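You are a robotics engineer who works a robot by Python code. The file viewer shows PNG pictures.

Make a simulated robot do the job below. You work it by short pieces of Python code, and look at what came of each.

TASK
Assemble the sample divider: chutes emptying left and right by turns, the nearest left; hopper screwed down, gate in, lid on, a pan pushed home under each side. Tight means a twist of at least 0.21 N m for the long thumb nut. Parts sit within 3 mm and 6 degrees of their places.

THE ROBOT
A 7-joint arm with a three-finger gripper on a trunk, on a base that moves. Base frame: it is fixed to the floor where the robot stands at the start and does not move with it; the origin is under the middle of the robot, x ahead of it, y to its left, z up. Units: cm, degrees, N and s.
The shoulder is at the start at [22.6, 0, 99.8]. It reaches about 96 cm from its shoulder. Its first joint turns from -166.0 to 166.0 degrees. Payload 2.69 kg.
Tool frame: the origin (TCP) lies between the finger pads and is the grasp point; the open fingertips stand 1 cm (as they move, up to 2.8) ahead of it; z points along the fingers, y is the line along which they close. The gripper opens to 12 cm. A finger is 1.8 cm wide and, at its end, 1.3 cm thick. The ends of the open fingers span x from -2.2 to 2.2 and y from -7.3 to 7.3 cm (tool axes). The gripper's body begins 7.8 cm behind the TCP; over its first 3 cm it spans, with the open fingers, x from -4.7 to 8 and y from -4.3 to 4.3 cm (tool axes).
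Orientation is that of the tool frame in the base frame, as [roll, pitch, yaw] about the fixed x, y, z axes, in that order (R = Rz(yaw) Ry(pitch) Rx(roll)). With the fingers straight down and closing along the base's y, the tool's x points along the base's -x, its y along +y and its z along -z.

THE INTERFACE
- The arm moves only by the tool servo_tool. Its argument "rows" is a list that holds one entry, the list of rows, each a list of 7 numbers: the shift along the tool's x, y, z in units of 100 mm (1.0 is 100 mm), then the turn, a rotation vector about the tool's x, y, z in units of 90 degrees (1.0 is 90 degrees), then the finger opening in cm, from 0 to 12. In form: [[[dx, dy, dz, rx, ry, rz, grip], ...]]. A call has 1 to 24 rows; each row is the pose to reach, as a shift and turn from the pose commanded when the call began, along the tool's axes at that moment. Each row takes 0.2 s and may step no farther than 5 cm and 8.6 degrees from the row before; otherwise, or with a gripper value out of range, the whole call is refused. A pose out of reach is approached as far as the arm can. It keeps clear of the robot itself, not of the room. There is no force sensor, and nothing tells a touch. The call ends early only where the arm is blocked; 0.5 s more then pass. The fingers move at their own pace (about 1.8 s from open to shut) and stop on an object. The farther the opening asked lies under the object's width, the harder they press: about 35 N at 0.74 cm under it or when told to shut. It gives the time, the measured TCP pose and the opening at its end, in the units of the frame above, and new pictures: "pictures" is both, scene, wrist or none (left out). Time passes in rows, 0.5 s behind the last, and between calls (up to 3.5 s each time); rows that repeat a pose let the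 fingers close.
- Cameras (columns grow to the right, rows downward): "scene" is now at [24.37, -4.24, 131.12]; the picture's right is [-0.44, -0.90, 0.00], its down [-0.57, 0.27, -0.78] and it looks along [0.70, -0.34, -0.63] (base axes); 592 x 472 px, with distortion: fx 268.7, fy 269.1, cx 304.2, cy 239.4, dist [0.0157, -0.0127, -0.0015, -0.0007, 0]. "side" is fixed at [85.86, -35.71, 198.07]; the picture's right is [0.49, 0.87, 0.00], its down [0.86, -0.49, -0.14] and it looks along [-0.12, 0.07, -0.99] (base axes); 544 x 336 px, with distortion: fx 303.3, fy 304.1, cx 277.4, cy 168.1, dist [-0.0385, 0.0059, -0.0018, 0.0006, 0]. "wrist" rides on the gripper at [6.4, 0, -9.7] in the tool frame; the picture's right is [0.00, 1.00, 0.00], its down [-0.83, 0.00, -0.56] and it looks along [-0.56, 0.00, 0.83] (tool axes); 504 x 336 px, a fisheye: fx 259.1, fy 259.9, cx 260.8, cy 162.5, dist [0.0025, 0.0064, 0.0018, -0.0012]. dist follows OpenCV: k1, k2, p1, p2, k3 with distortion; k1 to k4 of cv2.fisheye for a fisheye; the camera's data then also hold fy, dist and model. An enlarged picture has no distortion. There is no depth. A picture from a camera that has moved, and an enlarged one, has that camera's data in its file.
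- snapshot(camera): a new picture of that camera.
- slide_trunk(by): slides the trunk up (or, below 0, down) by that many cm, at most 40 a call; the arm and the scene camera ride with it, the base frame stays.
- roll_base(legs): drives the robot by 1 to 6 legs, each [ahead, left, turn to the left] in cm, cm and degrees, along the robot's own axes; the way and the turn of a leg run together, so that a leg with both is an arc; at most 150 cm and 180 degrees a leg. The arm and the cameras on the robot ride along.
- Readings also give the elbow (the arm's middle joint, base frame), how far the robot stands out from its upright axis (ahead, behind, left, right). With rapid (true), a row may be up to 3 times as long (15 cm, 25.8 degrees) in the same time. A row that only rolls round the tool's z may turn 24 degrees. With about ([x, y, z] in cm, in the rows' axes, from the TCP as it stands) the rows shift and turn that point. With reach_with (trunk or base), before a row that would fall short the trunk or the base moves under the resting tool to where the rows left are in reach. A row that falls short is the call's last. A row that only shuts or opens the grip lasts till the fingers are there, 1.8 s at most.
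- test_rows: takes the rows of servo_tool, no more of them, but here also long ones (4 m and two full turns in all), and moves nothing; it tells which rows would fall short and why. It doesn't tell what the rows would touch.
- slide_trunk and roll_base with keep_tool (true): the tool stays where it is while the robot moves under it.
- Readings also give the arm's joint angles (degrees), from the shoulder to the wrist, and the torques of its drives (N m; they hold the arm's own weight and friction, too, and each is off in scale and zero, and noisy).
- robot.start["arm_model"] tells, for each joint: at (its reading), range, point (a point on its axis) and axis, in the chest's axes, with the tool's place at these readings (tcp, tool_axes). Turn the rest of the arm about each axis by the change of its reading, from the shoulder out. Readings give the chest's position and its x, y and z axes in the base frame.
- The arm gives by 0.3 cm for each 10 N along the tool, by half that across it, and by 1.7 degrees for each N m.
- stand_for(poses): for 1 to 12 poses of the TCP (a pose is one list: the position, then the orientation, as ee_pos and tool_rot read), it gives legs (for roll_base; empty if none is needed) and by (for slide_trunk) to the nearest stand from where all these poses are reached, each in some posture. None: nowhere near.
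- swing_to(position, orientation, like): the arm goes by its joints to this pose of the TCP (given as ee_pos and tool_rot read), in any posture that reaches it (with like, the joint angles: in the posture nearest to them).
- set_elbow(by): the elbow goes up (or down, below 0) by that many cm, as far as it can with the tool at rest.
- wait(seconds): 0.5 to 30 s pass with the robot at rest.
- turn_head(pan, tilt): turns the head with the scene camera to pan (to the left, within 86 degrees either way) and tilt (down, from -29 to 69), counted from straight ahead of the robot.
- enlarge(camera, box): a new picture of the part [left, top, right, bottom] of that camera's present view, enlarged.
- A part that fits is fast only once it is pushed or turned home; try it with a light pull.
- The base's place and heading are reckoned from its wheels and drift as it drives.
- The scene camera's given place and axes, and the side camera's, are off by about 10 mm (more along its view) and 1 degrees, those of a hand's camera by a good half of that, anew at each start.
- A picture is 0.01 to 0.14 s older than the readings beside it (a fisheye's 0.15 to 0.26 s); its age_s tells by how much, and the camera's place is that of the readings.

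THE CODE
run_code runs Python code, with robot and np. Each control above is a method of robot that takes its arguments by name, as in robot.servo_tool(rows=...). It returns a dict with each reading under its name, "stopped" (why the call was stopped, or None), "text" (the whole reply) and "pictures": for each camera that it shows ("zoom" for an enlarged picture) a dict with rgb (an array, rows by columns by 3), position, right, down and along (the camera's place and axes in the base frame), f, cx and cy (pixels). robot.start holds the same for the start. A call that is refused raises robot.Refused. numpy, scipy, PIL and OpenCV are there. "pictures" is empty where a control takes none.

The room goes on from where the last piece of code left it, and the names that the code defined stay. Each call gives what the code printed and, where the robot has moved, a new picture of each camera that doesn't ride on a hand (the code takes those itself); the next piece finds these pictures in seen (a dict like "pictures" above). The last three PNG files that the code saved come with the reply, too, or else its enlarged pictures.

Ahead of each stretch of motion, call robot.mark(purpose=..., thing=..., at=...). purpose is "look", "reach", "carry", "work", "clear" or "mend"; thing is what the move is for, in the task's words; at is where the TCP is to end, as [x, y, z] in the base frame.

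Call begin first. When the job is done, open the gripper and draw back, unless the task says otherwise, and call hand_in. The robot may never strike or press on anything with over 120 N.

Request:
begin()

```text
The code runs in /workdir/runs/start0.
time_s: 0.0
ee_pos: [41.53, -14.91, 115.51]
tool_rot: [180.0, -0.1, -180.0]
width: 12.01
joint angles: [-37.5, 121.7, 37.6, 112.3, 35.0, 115.2, 76.1]
joint torques: [-0.3, 9.54, -5.37, -5.86, 0.0, -0.02, 0.08]
elbow: [47.24, 16.0, 121.15]
trunk travel left (down, up): [-57.5, 3.8]
robot x, y, heading: [-0.27, -0.17, -0.2]
stands out: [54.3, 30.6, 30.6, 30.6]
chest position: [12.58, 0.02, 99.79]
chest axes: [[1.0, 0.0, 0.0], [0.0, 1.0, 0.0], [0.0, 0.0, 1.0]]
head pan, tilt: [-25.8, 39.0]
at 0 s; pictures: scene, side
```

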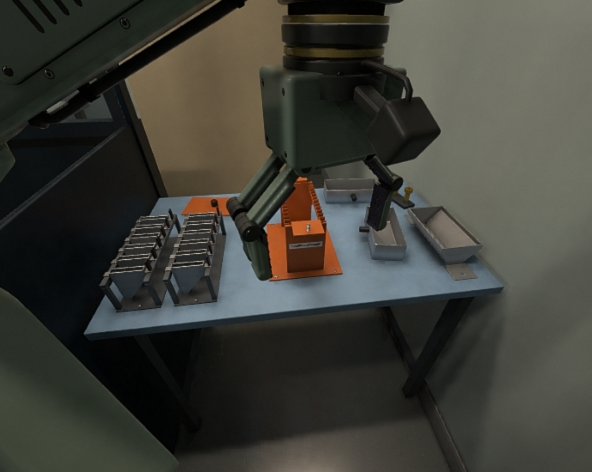

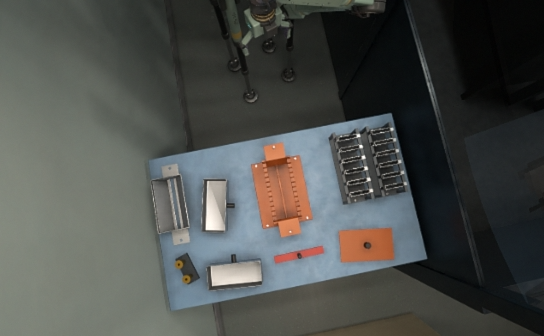

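```python
import numpy as np, cv2
from PIL import Image
print(robot.start.keys())
print(robot.start['arm_model'])
for k,v in robot.start['pictures'].items():
    print(k,{a:b for a,b in v.items() if a!='rgb'})
z1=robot.enlarge(camera='side',box=[140,100,430,320])
z2=robot.enlarge(camera='side',box=[235,135,335,245])
z3=robot.enlarge(camera='side',box=[320,110,420,210])
for z in (z1,z2,z3):
    print(z['text'],{a:(b if a!='rgb' else b.shape) for a,b in z['pictures']['zoom'].items()})
```

```text
dict_keys(['stopped', 'text', 'time_s', 'ee_pos', 'tool_rot', 'width', 'joint angles', 'joint torques', 'elbow', 'trunk travel left (down, up)', 'robot x, y, heading', 'stands out', 'chest position', 'chest axes', 'head pan, tilt', 'pictures', 'arm_model'])
{'at': [-37.49, 121.66, 37.58, 112.28, 35.01, 115.16, 76.07], 'range': [[-164.0, 164.0], [-66.0, 124.0], [-147.0, 147.0], [2.0, 147.0], [-164.0, 164.0], [-115.0, 115.0], [-172.0, 172.0]], 'point': [[10.0, 0.0, 10.0], [10.0, 0.0, 0.0], [17.29, 5.6, 5.67], [34.46, 16.05, 21.27], [34.21, 6.64, 28.79], [28.88, -14.87, 39.2], [28.88, -14.87, 32.2]], 'axis': [[0.0, 0.0, -1.0], [0.6087, -0.7934, 0.0], [0.6754, 0.5181, 0.5248], [0.7363, -0.434, -0.5191], [-0.2179, -0.8784, 0.4253], [0.9706, -0.2407, 0.0001], [0.0001, -0.0001, -1.0]], 'slides': [False, False, False, False, False, False, False], 'tcp': [28.88, -14.87, 15.66], 'tool_axes': [[-1.0, 0.0, -0.0001], [0.0, 1.0, -0.0001], [0.0001, -0.0001, -1.0]]}
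scene {'position': array([ 24.37,  -4.24, 131.12]), 'right': array([-0.4357, -0.9001,  0.    ]), 'down': array([-0.5665,  0.2743, -0.777 ]), 'along': array([ 0.6994, -0.3386, -0.6294]), 'f': 268.7, 'cx': 304.2, 'cy': 239.4, 'fy': 269.1, 'dist': array([ 0.0157, -0.0127, -0.0015, -0.0007,  0.    ]), 'model': 'radial', 'age_s': 0.094}
wrist {'position': array([ 35.01, -14.88, 125.12]), 'right': array([-0.0056,  1.    , -0.0015]), 'down': array([0.8305, 0.0055, 0.557 ]), 'along': array([ 0.557 ,  0.0018, -0.8305]), 'f': 259.1, 'cx': 260.8, 'cy': 162.5, 'fy': 259.9, 'dist': array([ 0.0025,  0.0064,  0.0018, -0.0012]), 'model': 'fisheye', 'age_s': 0.207}
side {'position': array([ 85.86, -35.71, 198.07]), 'right': array([0.4926, 0.8703, 0.    ]), 'down': array([ 0.8622, -0.488 , -0.1359]), 'along': array([-0.1183,  0.0669, -0.9907]), 'f': 303.3, 'cx': 277.4, 'cy': 168.1, 'fy': 304.1, 'dist': array([-0.0385,  0.0059, -0.0018,  0.0006,  0.    ]), 'model': 'radial', 'age_s': 0.082}
1.49 times; it has an f, cx and cy of its own {'position': array([ 85.86, -35.71, 198.07]), 'right': array([0.4926, 0.8703, 0.    ]), 'down': array([ 0.8622, -0.488 , -0.1359]), 'along': array([-0.1183,  0.0669, -0.9907]), 'f': 451.9, 'cx': 260.5, 'cy': 101.9, 'age_s': 0.082, 'rgb': (333, 544, 3)}
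3.02 times; it has an f, cx and cy of its own {'position': array([ 85.86, -35.71, 198.07]), 'right': array([0.4926, 0.8703, 0.    ]), 'down': array([ 0.8622, -0.488 , -0.1359]), 'along': array([-0.1183,  0.0669, -0.9907]), 'f': 915.8, 'cx': 248.9, 'cy': 99.7, 'age_s': 0.082, 'rgb': (333, 544, 3)}
3.31 times; it has an f, cx and cy of its own {'position': array([ 85.86, -35.71, 198.07]), 'right': array([0.4926, 0.8703, 0.    ]), 'down': array([ 0.8622, -0.488 , -0.1359]), 'along': array([-0.1183,  0.0669, -0.9907]), 'f': 1003.4, 'cx': -36.6, 'cy': 192.9, 'age_s': 0.082, 'rgb': (333, 544, 3)}
at 0 s; pictures: 002_zoom.png, 003_zoom.png, 004_zoom.png
```

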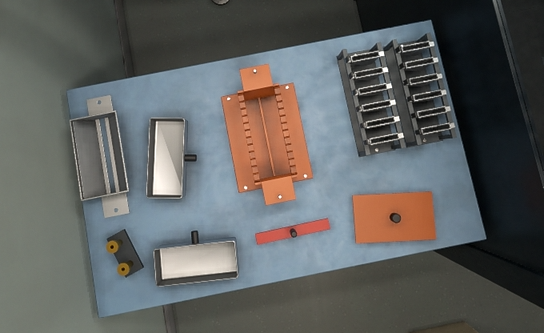

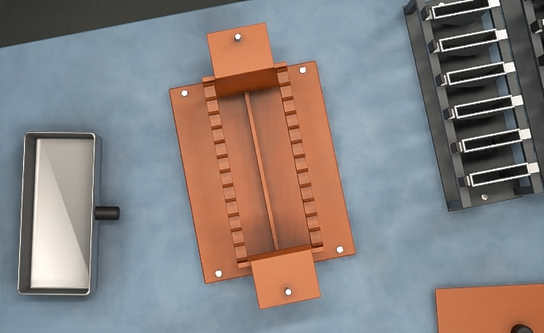

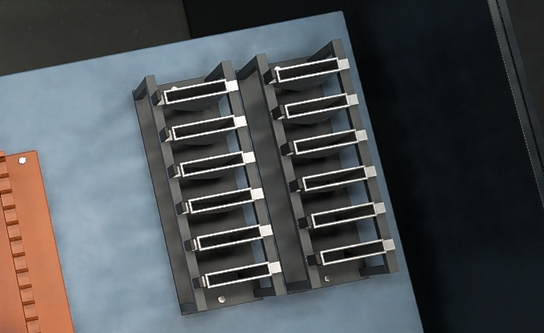

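```python
import os
def save(rgb,name,scale=1):
    im=Image.fromarray(np.asarray(rgb).astype(np.uint8))
    if scale!=1: im=im.resize((int(im.width*scale),int(im.height*scale)),Image.LANCZOS)
    im.save(name)
def zoom(cam,box,name=None,scale=2):
    z=robot.enlarge(camera=cam,box=box)['pictures']['zoom']
    if name: save(z['rgb'],name,scale)
    return z
a=zoom('scene',[90,190,250,320],'a.png')
b=zoom('scene',[245,165,375,290],'b.png')
c=zoom('scene',[360,170,500,290],'c.png')
```

```text
at 0 s; pictures: a.png, b.png, c.png
```

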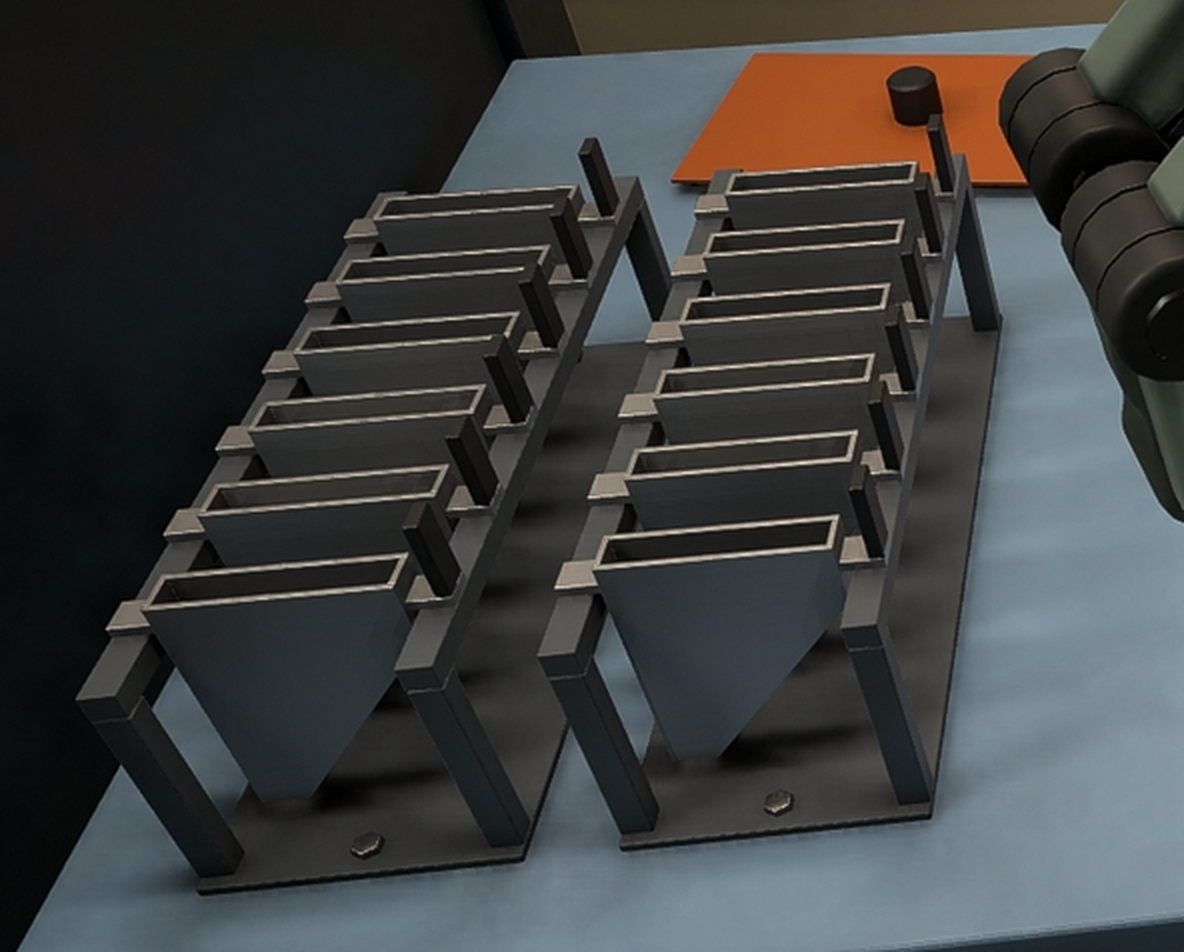

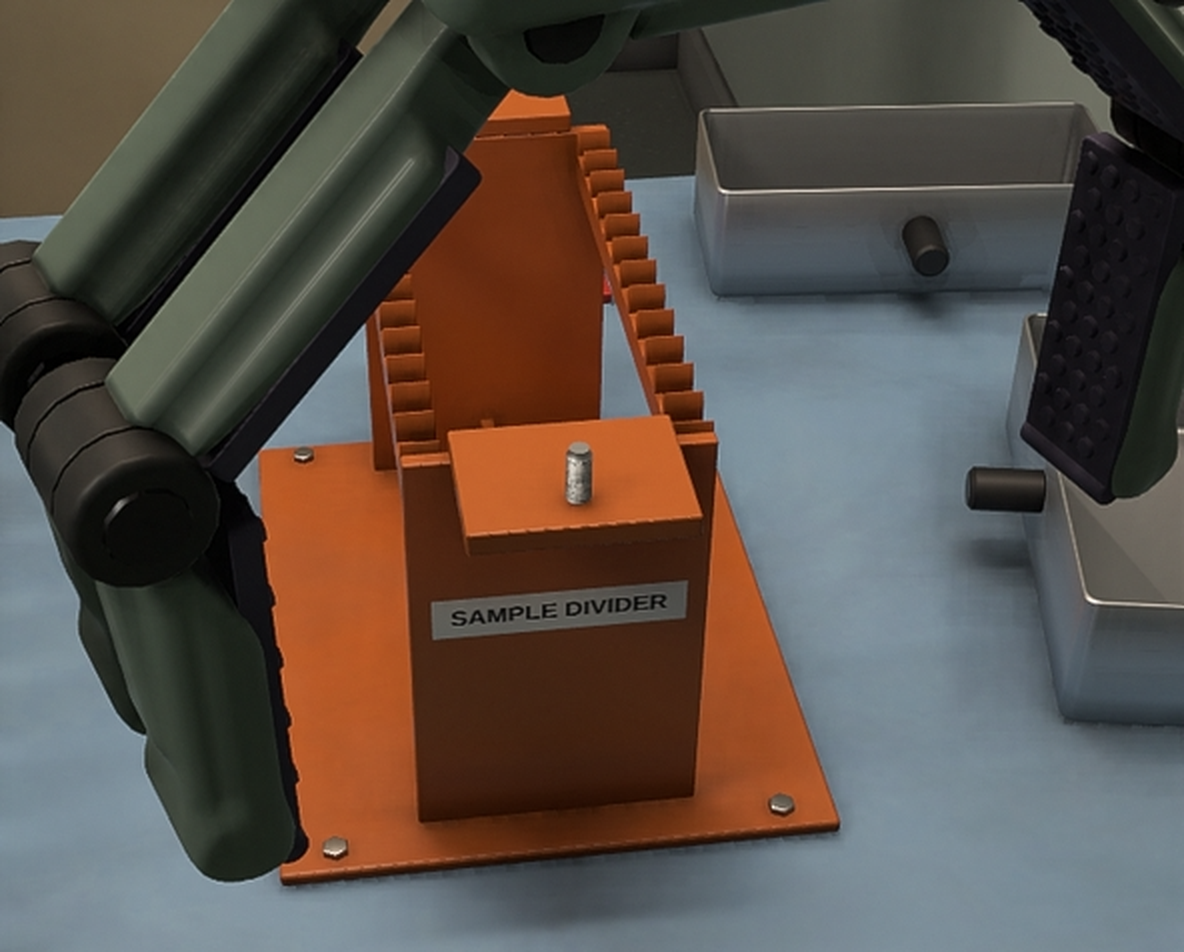

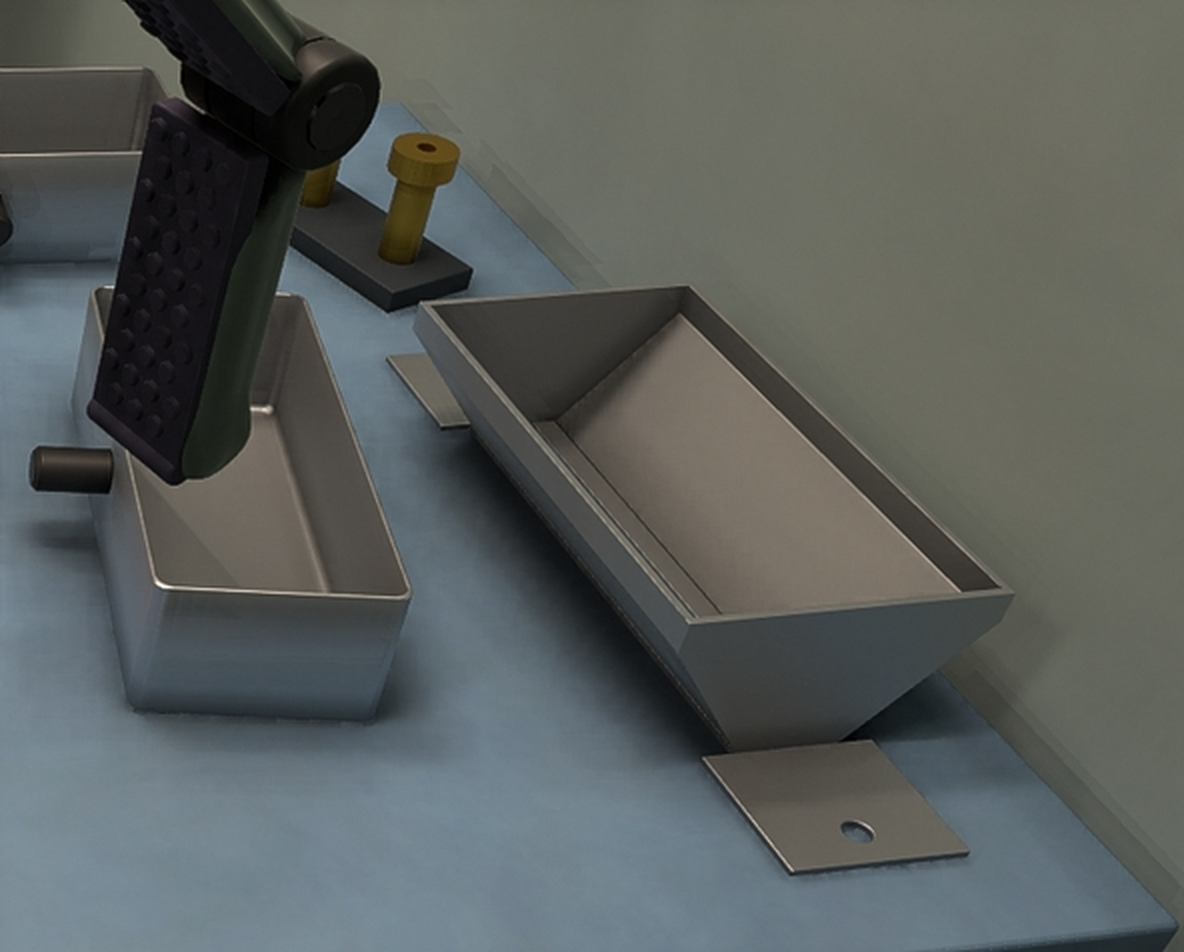

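```python
a=zoom('side',[145,155,245,250],'a.png')
b=zoom('side',[165,240,275,305],'b.png')
c=zoom('side',[265,215,405,280],'c.png')
```

```text
at 0 s; pictures: a.png, b.png, c.png
```

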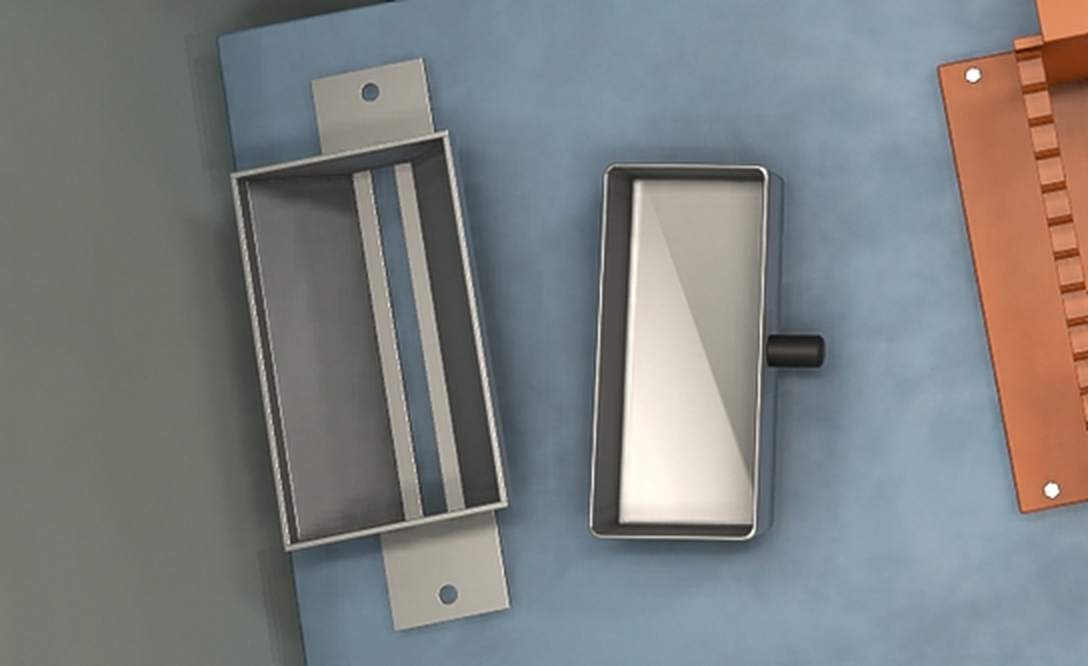

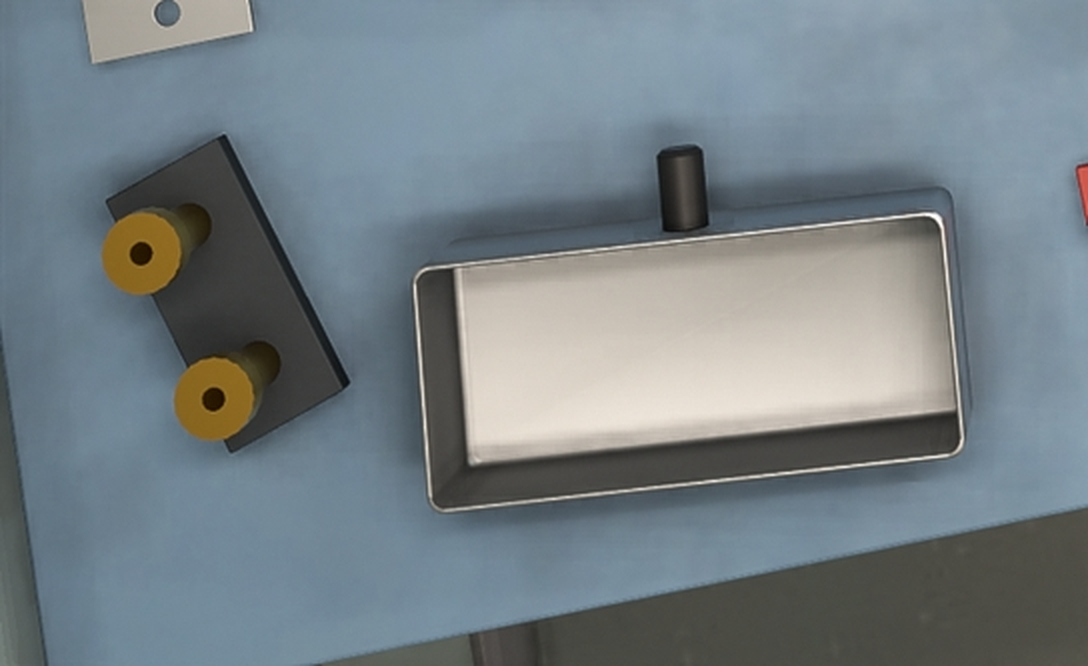

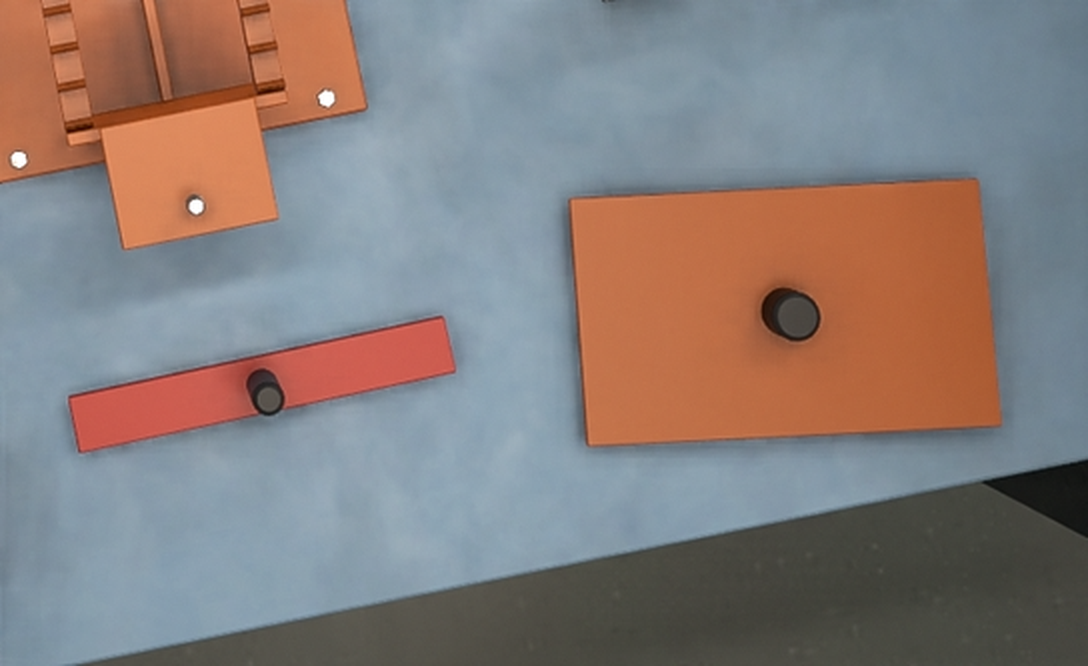

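```python
a=zoom('side',[245,138,320,192],'a.png')
b=zoom('side',[250,188,325,242],'b.png')
c=zoom('side',[335,155,415,210],'c.png')
```

```text
at 0 s; pictures: a.png, b.png, c.png
```

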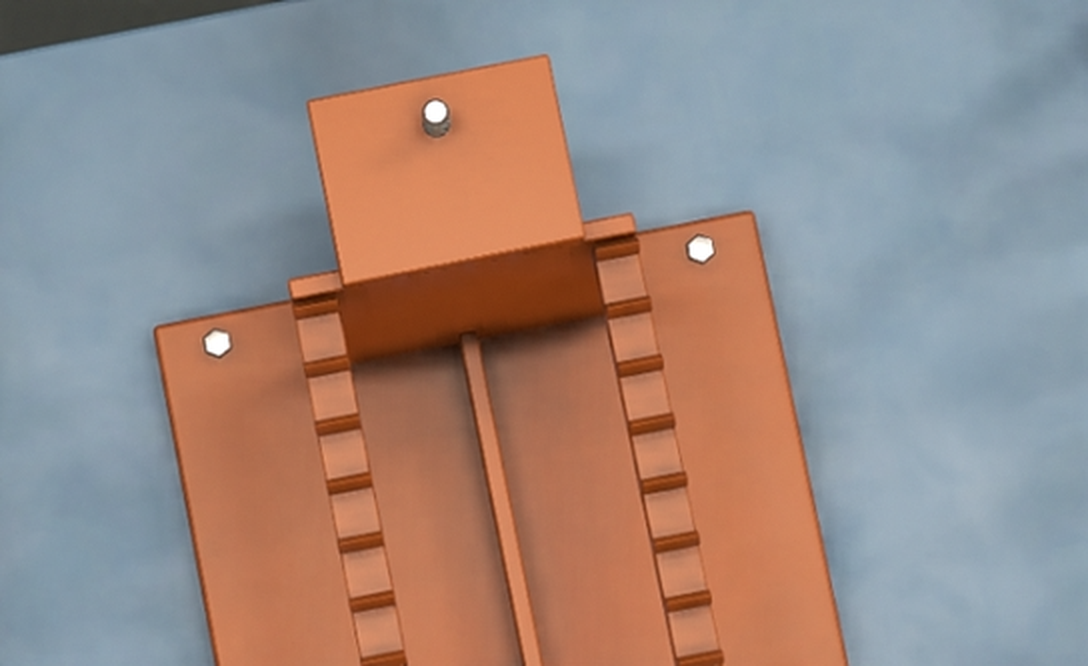

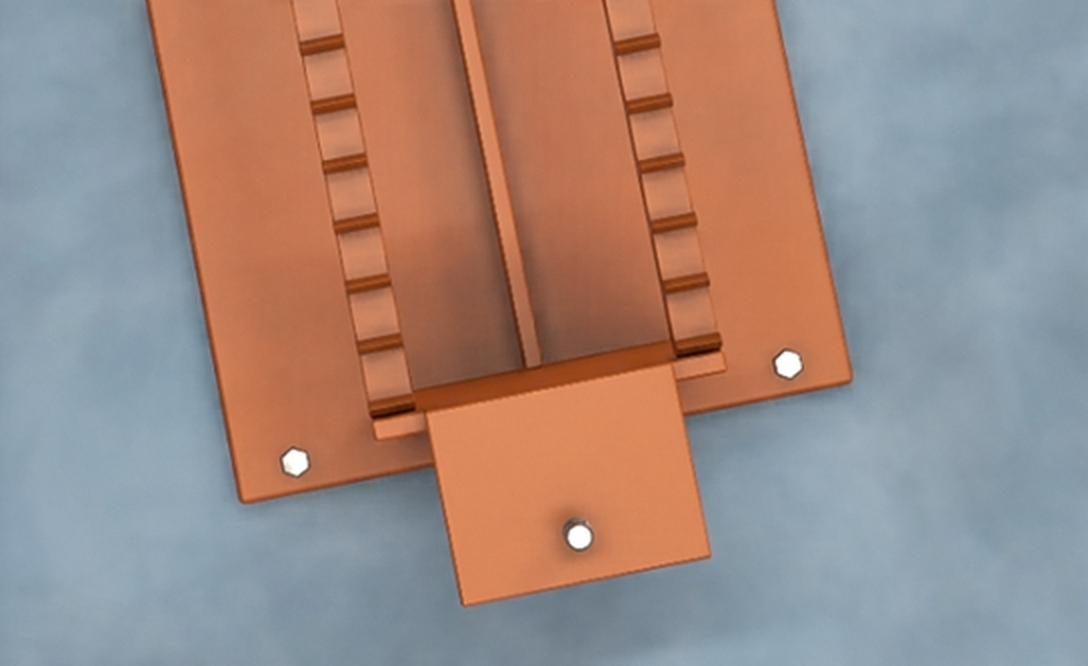

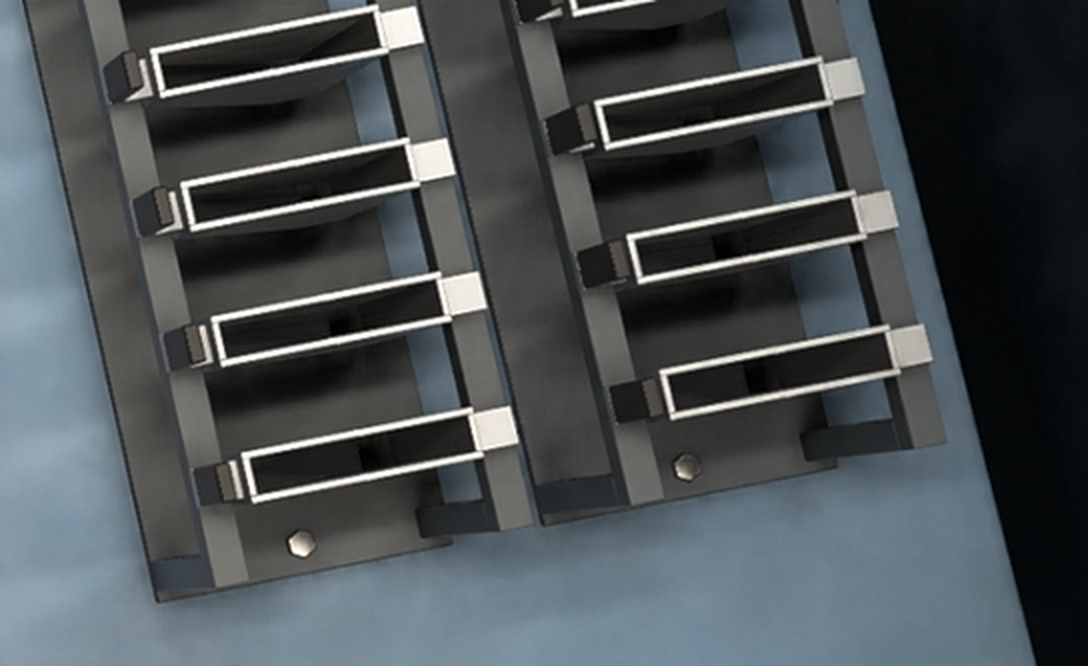

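```python
w=robot.snapshot(camera='wrist')['pictures']['wrist']
save(w['rgb'],'a.png',2)
b=zoom('scene',[100,250,175,315],'b.png')
c=zoom('scene',[155,245,230,310],'c.png')
```

```text
at 0 s; pictures: a.png, b.png, c.png
```

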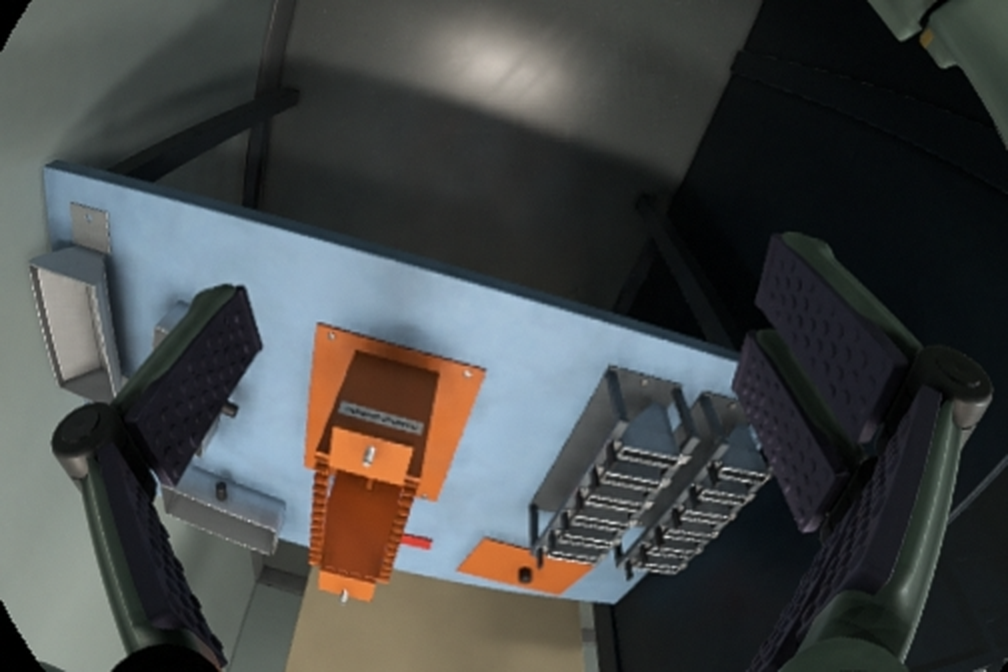

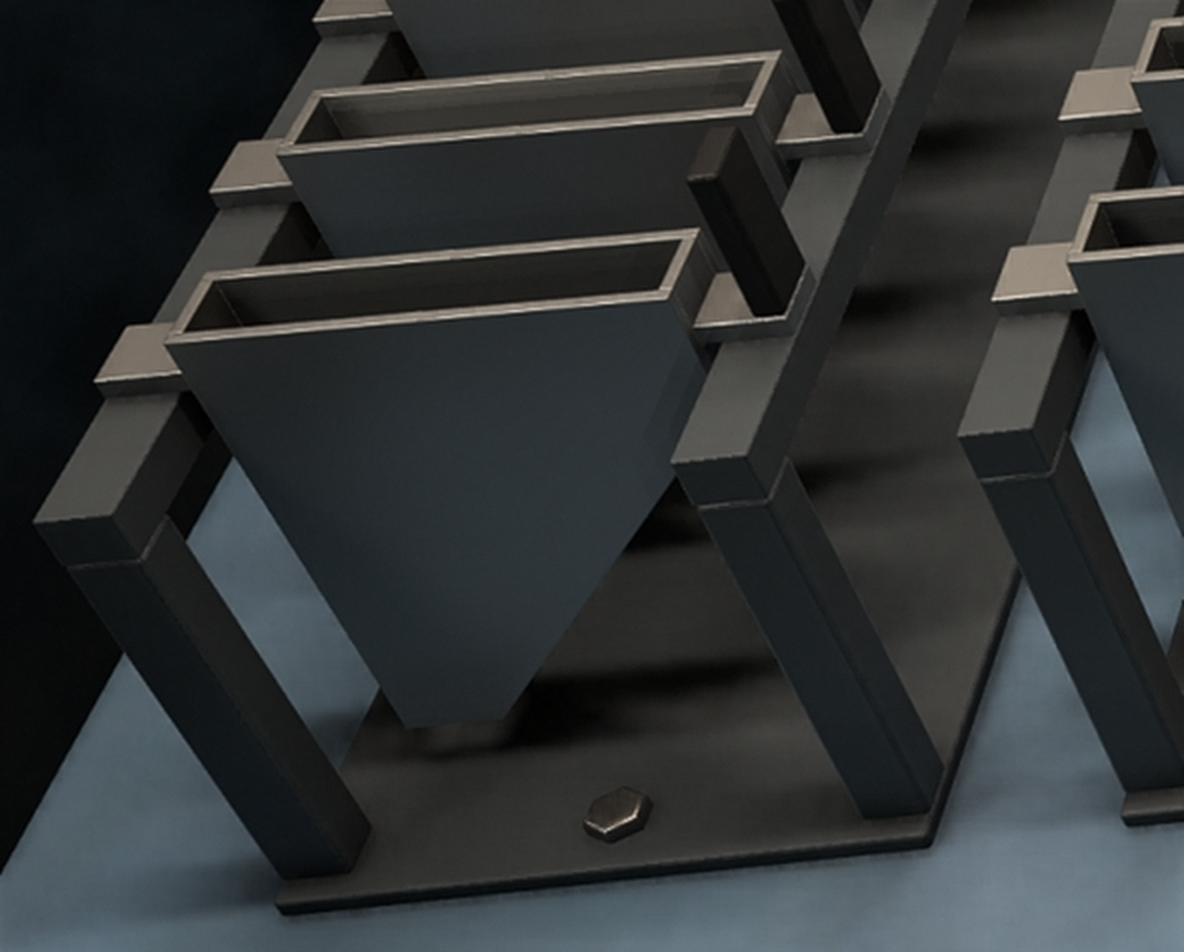

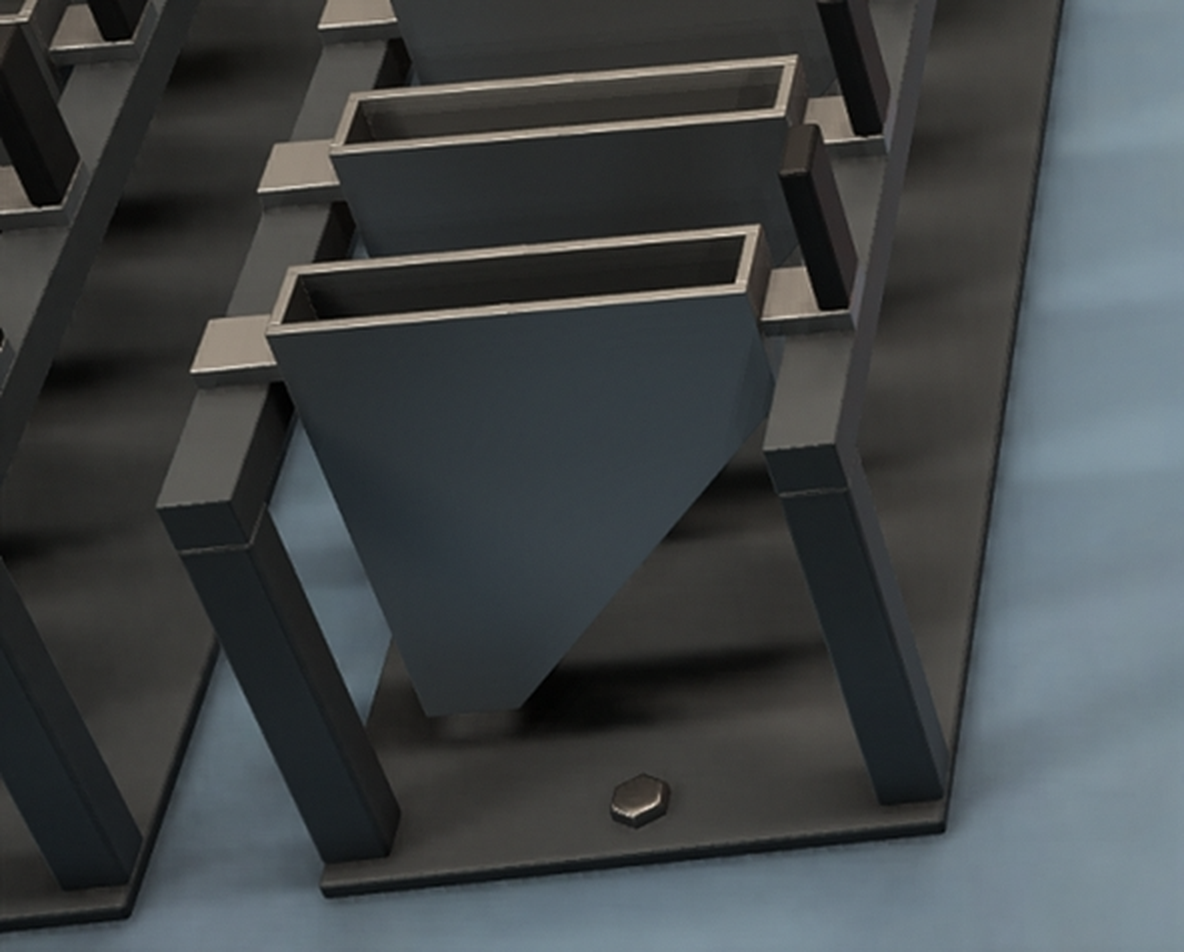

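```python
from scipy.spatial.transform import Rotation as Rot
from scipy.optimize import least_squares
np.set_printoptions(precision=2,suppress=True,linewidth=150)
def camR(p): return np.array([p['right'],p['down'],p['along']],float).T
def ray(p,u,v):
    f=p['f'];fy=p.get('fy',f)
    K=np.array([[f,0,p['cx']],[0,fy,p['cy']],[0,0,1.]])
    pt=np.array([[[u,v]]],float)
    if p.get('model')=='fisheye': xy=cv2.fisheye.undistortPoints(pt,K,np.array(p['dist']))[0,0]
    elif p.get('model')=='radial': xy=cv2.undistortPoints(pt,K,np.array(p['dist']))[0,0]
    else: xy=np.array([(u-p['cx'])/f,(v-p['cy'])/fy])
    d=camR(p)@np.array([xy[0],xy[1],1.]); return np.array(p['position'],float),d/np.linalg.norm(d)
def proj(p,P):
    P=np.atleast_2d(np.array(P,float)); q=(P-p['position'])@camR(p)
    f=p['f'];fy=p.get('fy',f)
    if p.get('model')=='fisheye':
        r=np.hypot(q[:,0],q[:,1]); th=np.arctan2(r,q[:,2]); k=p['dist']
        td=th*(1+k[0]*th**2+k[1]*th**4+k[2]*th**6+k[3]*th**8)
        x=q[:,0]/np.maximum(r,1e-9)*td; y=q[:,1]/np.maximum(r,1e-9)*td
    else:
        x=q[:,0]/q[:,2]; y=q[:,1]/q[:,2]
        if p.get('model')=='radial':
            k=p['dist']; r2=x*x+y*y; s=1+k[0]*r2+k[1]*r2*r2+k[4]*r2**3
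            x,y=x*s+2*k[2]*x*y+k[3]*(r2+2*x*x), y*s+k[2]*(r2+2*y*y)+2*k[3]*x*y
    return np.c_[f*x+p['cx'],fy*y+p['cy']]
def onz(p,u,v,z):
    o,d=ray(p,u,v); return o+d*(z-o[2])/d[2]
def tri(rays):
    A=np.zeros((3,3));b=np.zeros(3)
    for o,d in rays:
        M=np.eye(3)-np.outer(d,d);A+=M;b+=M@o
    P=np.linalg.solve(A,b)
    return P,[float(np.linalg.norm(np.cross(P-o,d))) for o,d in rays]
def up(p,s=2):
    q={k:v for k,v in p.items()}
    q['f']=p['f']*s
    if 'fy' in p:q['fy']=p['fy']*s
    q['cx']=(p['cx']+.5)*s-.5;q['cy']=(p['cy']+.5)*s-.5
    return q
Z={}
for n,cam,box in [('sc_rack','scene',[90,190,250,320]),('sc_body','scene',[245,165,375,290]),('sc_hop','scene',[360,170,500,290]),
 ('sd_hop','side',[145,155,245,250]),('sd_nut','side',[165,240,275,305]),('sd_lid','side',[265,215,405,280]),
 ('sd_b1','side',[245,138,320,192]),('sd_b2','side',[250,188,325,242]),('sd_r2','side',[335,155,415,210]),
 ('sc_c1','scene',[100,250,175,315]),('sc_c2','scene',[155,245,230,310])]:
    Z[n]=up(zoom(cam,box))
Z['sd_r1']=up(zoom('side',[322,112,402,166],'a.png'))
def T(*obs):
    P,e=tri([ray(Z[n],u,v) for n,u,v in obs]); return P,np.round(e,2)
print('near stud top',T(('sc_body',580,449),('sd_b1',435,111)))
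print('bolt nL',T(('sc_body',335,846),('sd_b1',701,248)))
print('bolt nR',T(('sc_body',782,803),('sd_b1',217,343)))
print('bolt fL',T(('sc_body',303,454),('sd_b2',788,364)))
print('plate nL',T(('sc_body',282,877),('sd_b1',753,212)))
print('plate nR',T(('sc_body',839,823),('sd_b1',155,327)))
print('shelf nL',T(('sc_body',467,537),('sd_b1',548,56)))
print('shelf nR',T(('sc_body',702,518),('sd_b1',308,101)))
print('hop hole',T(('sc_hop',857,831),('sd_hop',370,92)))
print('hop rim',T(('sc_hop',690,624),('sd_hop',447,131)),T(('sc_hop',1014,593),('sd_hop',232,175)),T(('sc_hop',690,286),('sd_hop',286,550)),T(('sc_hop',418,303),('sd_hop',507,505)))
print('nut',T(('sc_hop',426,148),('sd_nut',141,253)))
print('lid knob',T(('sc_rack',911,78),('sd_lid',797,316)))
print('lid corner',T(('sc_rack',672,181),('sd_lid',977,180)),T(('sc_rack',753,54),('sd_lid',1001,426)))
```

```text
near stud top (array([ 66.93, -26.18,  96.68]), array([0.27, 0.27]))
bolt nL (array([ 71.71, -19.27,  78.83]), array([0.26, 0.26]))
bolt nR (array([ 66.78, -34.36,  78.77]), array([0.31, 0.31]))
bolt fL (array([ 94.38, -26.69,  78.47]), array([0.38, 0.38]))
plate nL (array([ 71.47, -17.18,  78.5 ]), array([0.24, 0.24]))
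plate nR (array([ 65.3 , -35.84,  78.47]), array([0.32, 0.32]))
shelf nL (array([ 66.76, -22.48,  94.86]), array([0.24, 0.24]))
shelf nR (array([ 64.59, -28.98,  94.87]), array([0.27, 0.27]))
hop hole (array([ 50.69, -64.91,  78.3 ]), array([0.43, 0.43]))
hop rim (array([ 56.51, -60.67,  84.63]), array([0.43, 0.43])) (array([ 52.93, -71.9 ,  84.57]), array([0.43, 0.43])) (array([ 72.21, -78.23,  84.2 ]), array([0.56, 0.56])) (array([ 75.87, -66.91,  84.4 ]), array([0.55, 0.55]))
nut (array([ 85.79, -76.53,  84.35]), array([0.58, 0.58]))
lid knob (array([114.75, -12.01,  80.5 ]), array([0.38, 0.38]))
lid corner (array([114.05,  -0.11,  78.28]), array([0.36, 0.36])) (array([124.89,  -5.43,  78.2 ]), array([0.46, 0.46]))
at 0 s; pictures: a.png
```

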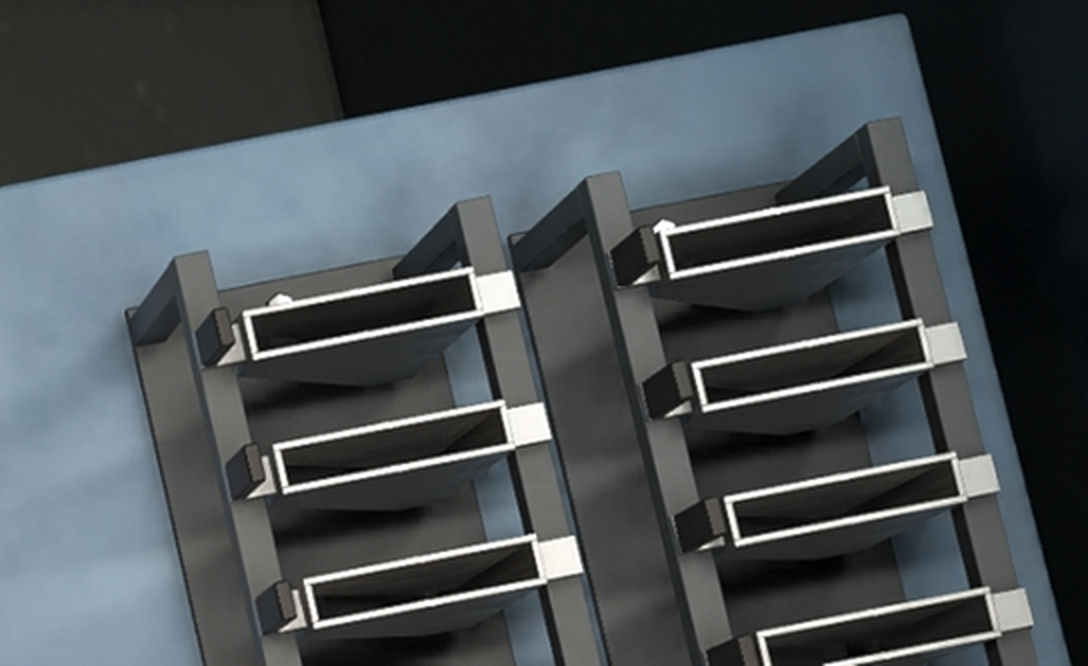

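```python
OBS={
 'studN':[('sc_body',580,449),('sd_b1',435,111)],
 'boltNL':[('sc_body',335,846),('sd_b1',701,248)],
 'boltNR':[('sc_body',782,803),('sd_b1',217,343)],
 'boltFL':[('sc_body',303,454),('sd_b2',788,364)],
 'plNL':[('sc_body',282,877),('sd_b1',753,212)],
 'plNR':[('sc_body',839,823),('sd_b1',155,327)],
 'shNL':[('sc_body',467,537),('sd_b1',548,56)],
 'shNR':[('sc_body',702,518),('sd_b1',308,101)],
 'shNL2':[('sc_body',448,431),('sd_b1',583,237)],
 'shNR2':[('sc_body',670,416),('sd_b1',343,284)],
 'wallNL':[('sc_body',402,455),('sd_b1',632,213)],
 'wallNR':[('sc_body',717,434),('sd_b1',289,281)],
 'hophole':[('sc_hop',857,831),('sd_hop',370,92)],
 'hopNL':[('sc_hop',690,624),('sd_hop',447,131)],
 'hopNR':[('sc_hop',1014,593),('sd_hop',232,175)],
 'hopFR':[('sc_hop',690,286),('sd_hop',286,550)],
 'hopFL':[('sc_hop',418,303),('sd_hop',507,505)],
 'earNL':[('sc_hop',791,872),('sd_hop',423,58)],
 'earNR':[('sc_hop',969,852),('sd_hop',312,79)],
 'nut1':[('sc_hop',426,148),('sd_nut',141,253)],
 'lidknob':[('sc_rack',911,78),('sd_lid',797,316)],
 'lidNL':[('sc_rack',672,181),('sd_lid',977,180)],
 'lidFL':[('sc_rack',753,54),('sd_lid',1001,426)],
 'A1NL':[('sc_c2',268,331),('sd_r1',473,268)],
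 'A1NR':[('sc_c2',750,286),('sd_r1',243,312)],
 'A1FR':[('sc_c2',762,226),('sd_r1',252,360)],
 'A1FL':[('sc_c2',287,267),('sd_r1',482,316)],
 'A1earNL':[('sc_c2',191,372),('sd_r1',512,271)],
 'A1earFL':[('sc_c2',208,320),('sd_r1',520,305)],
 'A1earNR':[('sc_c2',852,315),('sd_r1',205,335)],
 'A1tab':[('sc_c2',800,149),('sd_r1',224,328)],
 'B1NL':[('sc_c1',165,342),('sd_r1',888,187)],
 'B1NR':[('sc_c1',668,293),('sd_r1',660,231)],
 'B1FR':[('sc_c1',699,228),('sd_r1',670,280)],
 'B1FL':[('sc_c1',203,271),('sd_r1',898,236)],
 'B1tab':[('sc_c1',712,153),('sd_r1',650,247)],
 'ArailL':[('sc_c2',157,508),('sd_r1',489,196)],
 'ArailL2':[('sc_c2',231,501),('sd_r1',456,202)],
 'ArailR':[('sc_c2',835,445),('sd_r1',174,257)],
 'ArailR2':[('sc_c2',765,450),('sd_r1',206,250)],
 'BrailL':[('sc_c1',34,523),('sd_r1',899,117)],
 'BrailR':[('sc_c1',748,457),('sd_r1',586,178)],
}
def corr(p,x):
    q=dict(p); R=Rot.from_rotvec(np.radians(x[3:6])).as_matrix()
    q['position']=np.array(p['position'])+x[:3]
    for k in ('right','down','along'): q[k]=R@np.array(p[k])
    return q
names=list(OBS)
P0=np.array([T(*OBS[n])[0] for n in names])
def res(x):
    P=x[12:].reshape(-1,3); r=[x[:12]/np.array([.7,.7,.7,.7,.7,.7]*2)]
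    C={n:corr(Z[n],x[:6] if n.startswith('sc') else x[6:12]) for n in Z}
    for i,n in enumerate(names):
        for im,u,v in OBS[n]: r.append((proj(C[im],P[i])[0]-[u,v])/1.5)
    return np.concatenate(r)
s=least_squares(res,np.r_[np.zeros(12),P0.ravel()],loss='soft_l1')
print(s.x[:12]); P=dict(zip(names,s.x[12:].reshape(-1,3)))
ZC={n:corr(Z[n],s.x[:6] if n.startswith('sc') else s.x[6:12]) for n in Z}
rr=res(s.x)[12:].reshape(-1,4)
d=P['boltFL']-P['boltNL']; th0=np.degrees(np.arctan2(d[1],d[0])); print(th0)
O0=(P['boltFL']+P['boltNR'])/2; O0[2]=0; print(O0)
def Rz(a): return Rot.from_euler('z',a,degrees=True).as_matrix()
def toD0(p): return (np.array(p)-O0)@Rz(th0)
for i,n in enumerate(names): print(n,P[n],toD0(P[n]),round(float(np.abs(rr[i]).max()),1))
```

```text
[-0.13 -0.04  0.1  -0.05 -0.2  -0.4   0.13  0.04 -0.1   0.04 -0.07  0.26]
-18.21784753287993
[ 80.68 -30.75   0.  ]
studN [ 67.07 -26.41  96.8 ] [-14.29  -0.13  96.8 ] 0.1
boltNL [ 71.86 -19.49  79.02] [-11.9    7.94  79.02] 0.1
boltNR [ 66.92 -34.58  78.84] [-11.87  -7.94  78.84] 0.1
boltFL [ 94.44 -26.92  78.85] [11.87  7.94 78.85] 0.0
plNL [ 71.61 -17.4   78.69] [-12.79   9.85  78.69] 0.1
plNR [ 65.44 -36.07  78.52] [-12.82  -9.82  78.52] 0.2
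shNL [ 66.9  -22.7   94.98] [-15.61   3.34  94.98] 0.1
shNR [ 64.73 -29.21  94.95] [-15.63  -3.52  94.95] 0.1
shNL2 [ 71.89 -24.37  95.04] [-10.35   3.32  95.04] 0.7
shNR2 [ 69.74 -30.89  94.93] [-10.35  -3.55  94.93] 0.5
wallNL [ 71.9  -22.8   94.62] [-10.82   4.81  94.62] 0.3
wallNR [ 68.86 -32.12  94.42] [-10.8   -5.    94.42] 0.1
hophole [ 50.75 -65.24  78.1 ] [-17.65 -42.12  78.1 ] 0.2
hopNL [ 56.59 -60.97  84.53] [-13.44 -36.24  84.53] 0.1
hopNR [ 52.96 -72.27  84.41] [-13.35 -48.11  84.41] 0.7
hopFR [ 72.28 -78.56  84.16] [  6.97 -48.04  84.16] 0.0
hopFL [ 75.96 -67.18  84.43] [  6.91 -36.08  84.43] 0.6
earNL [ 50.45 -61.71  78.05] [-19.03 -38.86  78.05] 0.1
earNR [ 48.43 -67.83  78.07] [-19.05 -45.3   78.07] 0.0
nut1 [ 85.86 -76.81  84.44] [ 19.32 -42.13  84.44] 0.2
lidknob [114.63 -12.32  81.12] [26.49 28.13 81.12] 0.6
lidNL [113.91  -0.48  78.96] [22.1  39.14 78.96] 0.3
lidFL [124.65  -5.79  78.96] [33.96 37.45 78.96] 0.1
A1NL [76.13  3.58 88.49] [-15.05  31.19  88.49] 0.6
A1NR [73.89 -3.2  88.48] [-15.06  24.05  88.48] 1.5
A1FR [75.31 -3.62 88.38] [-13.59  24.09  88.38] 0.1
A1FL [77.55  3.18 88.44] [-13.58  31.25  88.44] 1.8
A1earNL [76.72  4.88 87.66] [-14.9   32.61  87.66] 0.2
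A1earFL [77.75  4.54 87.72] [-13.82  32.6   87.72] 0.0
A1earNR [73.71 -4.49 87.46] [-14.83  22.77  87.46] 7.1
A1tab [74.28 -4.49 90.51] [-14.29  22.95  90.51] 0.3
B1NL [80.12 15.83 88.57] [-15.09  44.07  88.57] 0.1
B1NR [77.92  9.08 88.58] [-15.07  36.97  88.58] 0.3
B1FR [79.36  8.64 88.5 ] [-13.57  37.    88.5 ] 0.8
B1FL [81.58 15.4  88.56] [-13.57  44.12  88.56] 2.3
B1tab [78.34  7.79 90.58] [-14.27  35.87  90.58] 0.4
ArailL [74.34  5.65 87.28] [-17.4   32.59  87.28] 0.1
ArailL2 [74.    4.65 87.28] [-17.41  31.54  87.28] 0.4
ArailR [71.26 -3.71 87.18] [-17.4   22.74  87.18] 0.2
ArailR2 [71.57 -2.74 87.24] [-17.42  23.76  87.24] 0.3
BrailL [78.35 17.87 87.38] [-17.41  45.45  87.38] 0.1
BrailR [75.3   8.51 87.26] [-17.39  35.61  87.26] 0.5
at 0 s; pictures: none, as the robot has not moved
```

```python
AM=robot.start['arm_model']
q0=np.array(AM['at']); QR=np.array(AM['range']); AP=np.array(AM['point']); AA=np.array(AM['axis']); AA=AA/np.linalg.norm(AA,axis=1)[:,None]
def rotax(a,t):
    K=np.array([[0,-a[2],a[1]],[a[2],0,-a[0]],[-a[1],a[0],0]]); return np.eye(3)+np.sin(t)*K+(1-np.cos(t))*K@K
def fk(q,full=False):
    R=np.eye(3);t=np.zeros(3);pts=[];axs=[]
    for i in range(7):
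        pts.append(R@AP[i]+t);axs.append(R@AA[i])
        Ri=rotax(AA[i],np.radians(q[i]-q0[i])); t=t+R@(AP[i]-Ri@AP[i]); R=R@Ri
    p=R@np.array(AM['tcp'])+t; Rt=R@np.array(AM['tool_axes']).T
    return (p,Rt,np.array(pts),np.array(axs)) if full else (p,Rt)
p,R,pts,axs=fk(np.zeros(7),True); print(p,R,pts,axs,sep='\n')
def ik(p,R,qi,it=60,qpref=None):
    q=np.array(qi,float)
    mid=QR.mean(1);half=(QR[:,1]-QR[:,0])/2
    for _ in range(it):
        pp,RR,pts,axs=fk(q,True)
        e=np.r_[p-pp,20*Rot.from_matrix(R@RR.T).as_rotvec()]
        J=np.vstack([np.cross(axs,pp-pts).T,20*axs.T])
        Jp=J.T@np.linalg.inv(J@J.T+0.5*np.eye(6))
        m=np.minimum(q-QR[:,0],QR[:,1]-q)
        g=-np.sign(q-mid)*np.exp(-m/12)*0.15
        dq=Jp@e+(np.eye(7)-np.linalg.pinv(J)@J)@g
        dq*=min(1,0.3/np.abs(dq).max())
        q=np.clip(q+np.degrees(dq),QR[:,0],QR[:,1])
    pp,RR=fk(q)
    return q,np.linalg.norm(p-pp)+20*np.linalg.norm(Rot.from_matrix(R@RR.T).as_rotvec())
def Rdown(yaw): # tool x points to heading yaw, z down
    return Rz(yaw)@np.diag([1.,-1,-1])
for n,im,u,v,z in [('gateknob','sd_lid',267,398,81.7),('nut2','sd_nut',213,399,84.4),('pan1knob','sd_hop',795,351,82),('pan2knob','sd_nut',682,188,82),('tabcornerNL','sd_r1',905,14,78.3),('tabNR','sd_hop',219,37,78)]:
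    print(n,toD0(onz(ZC[im],u,v,z)))
print('robot',toD0([0,0,0]))
S=robot.start['pictures']['side']
for n,u,v in [('FL',426,259),('FR',171,310)]: print(n,toD0(onz(S,u,v,78.2)))
for n,u,v in [('wall',181,60),('wall',188,140),('wallL',340,110),('wallL',352,60),('wallLtop',410,30),('wallLtop',437,160)]: print(n,toD0(onz(S,u,v,0)),toD0(onz(S,u,v,120)))
```

```text
[  9.99  -0.01 -95.54]
[[-1. -0. -0.]
 [-0.  1. -0.]
 [ 0. -0. -1.]]
[[ 10.     0.    10.  ]
 [ 10.     0.     0.  ]
 [ 10.     0.01 -10.8 ]
 [ 13.53  -0.   -36.  ]
 [  9.99  -0.   -47.52]
 [  9.99  -0.01 -72.  ]
 [  9.99  -0.01 -79.  ]]
[[ 0.  0. -1.]
 [ 0. -1.  0.]
 [-0. -0. -1.]
 [ 0. -1.  0.]
 [-0. -0. -1.]
 [ 0. -1.  0.]
 [-0. -0. -1.]]
gateknob [25.24  1.89 81.7 ]
nut2 [ 25.  -40.3  84.4]
pan1knob [  1.72 -20.14  82.  ]
pan2knob [ 21.17 -22.4   82.  ]
tabcornerNL [-22.77  50.48  78.3 ]
tabNR [-22.52 -50.26  78.  ]
robot [-86.25   3.99   0.  ]
FL [36.52 49.67 78.2 ]
FR [ 35.76 -50.23  78.2 ]
wall [-107.83  -48.98    0.  ] [-38.58 -21.18 120.  ]
wall [-50.47 -52.84   0.  ] [-15.97 -22.7  120.  ]
wallL [-50.74  51.62   0.  ] [-16.08  18.47 120.  ]
wallL [-84.31  68.02   0.  ] [-29.31  24.94 120.  ]
wallLtop [-98.66 114.17   0.  ] [-34.97  43.13 120.  ]
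wallLtop [ -4.55 107.79   0.  ] [  2.13  40.61 120.  ]
at 0 s; pictures: none, as the robot has not moved
```

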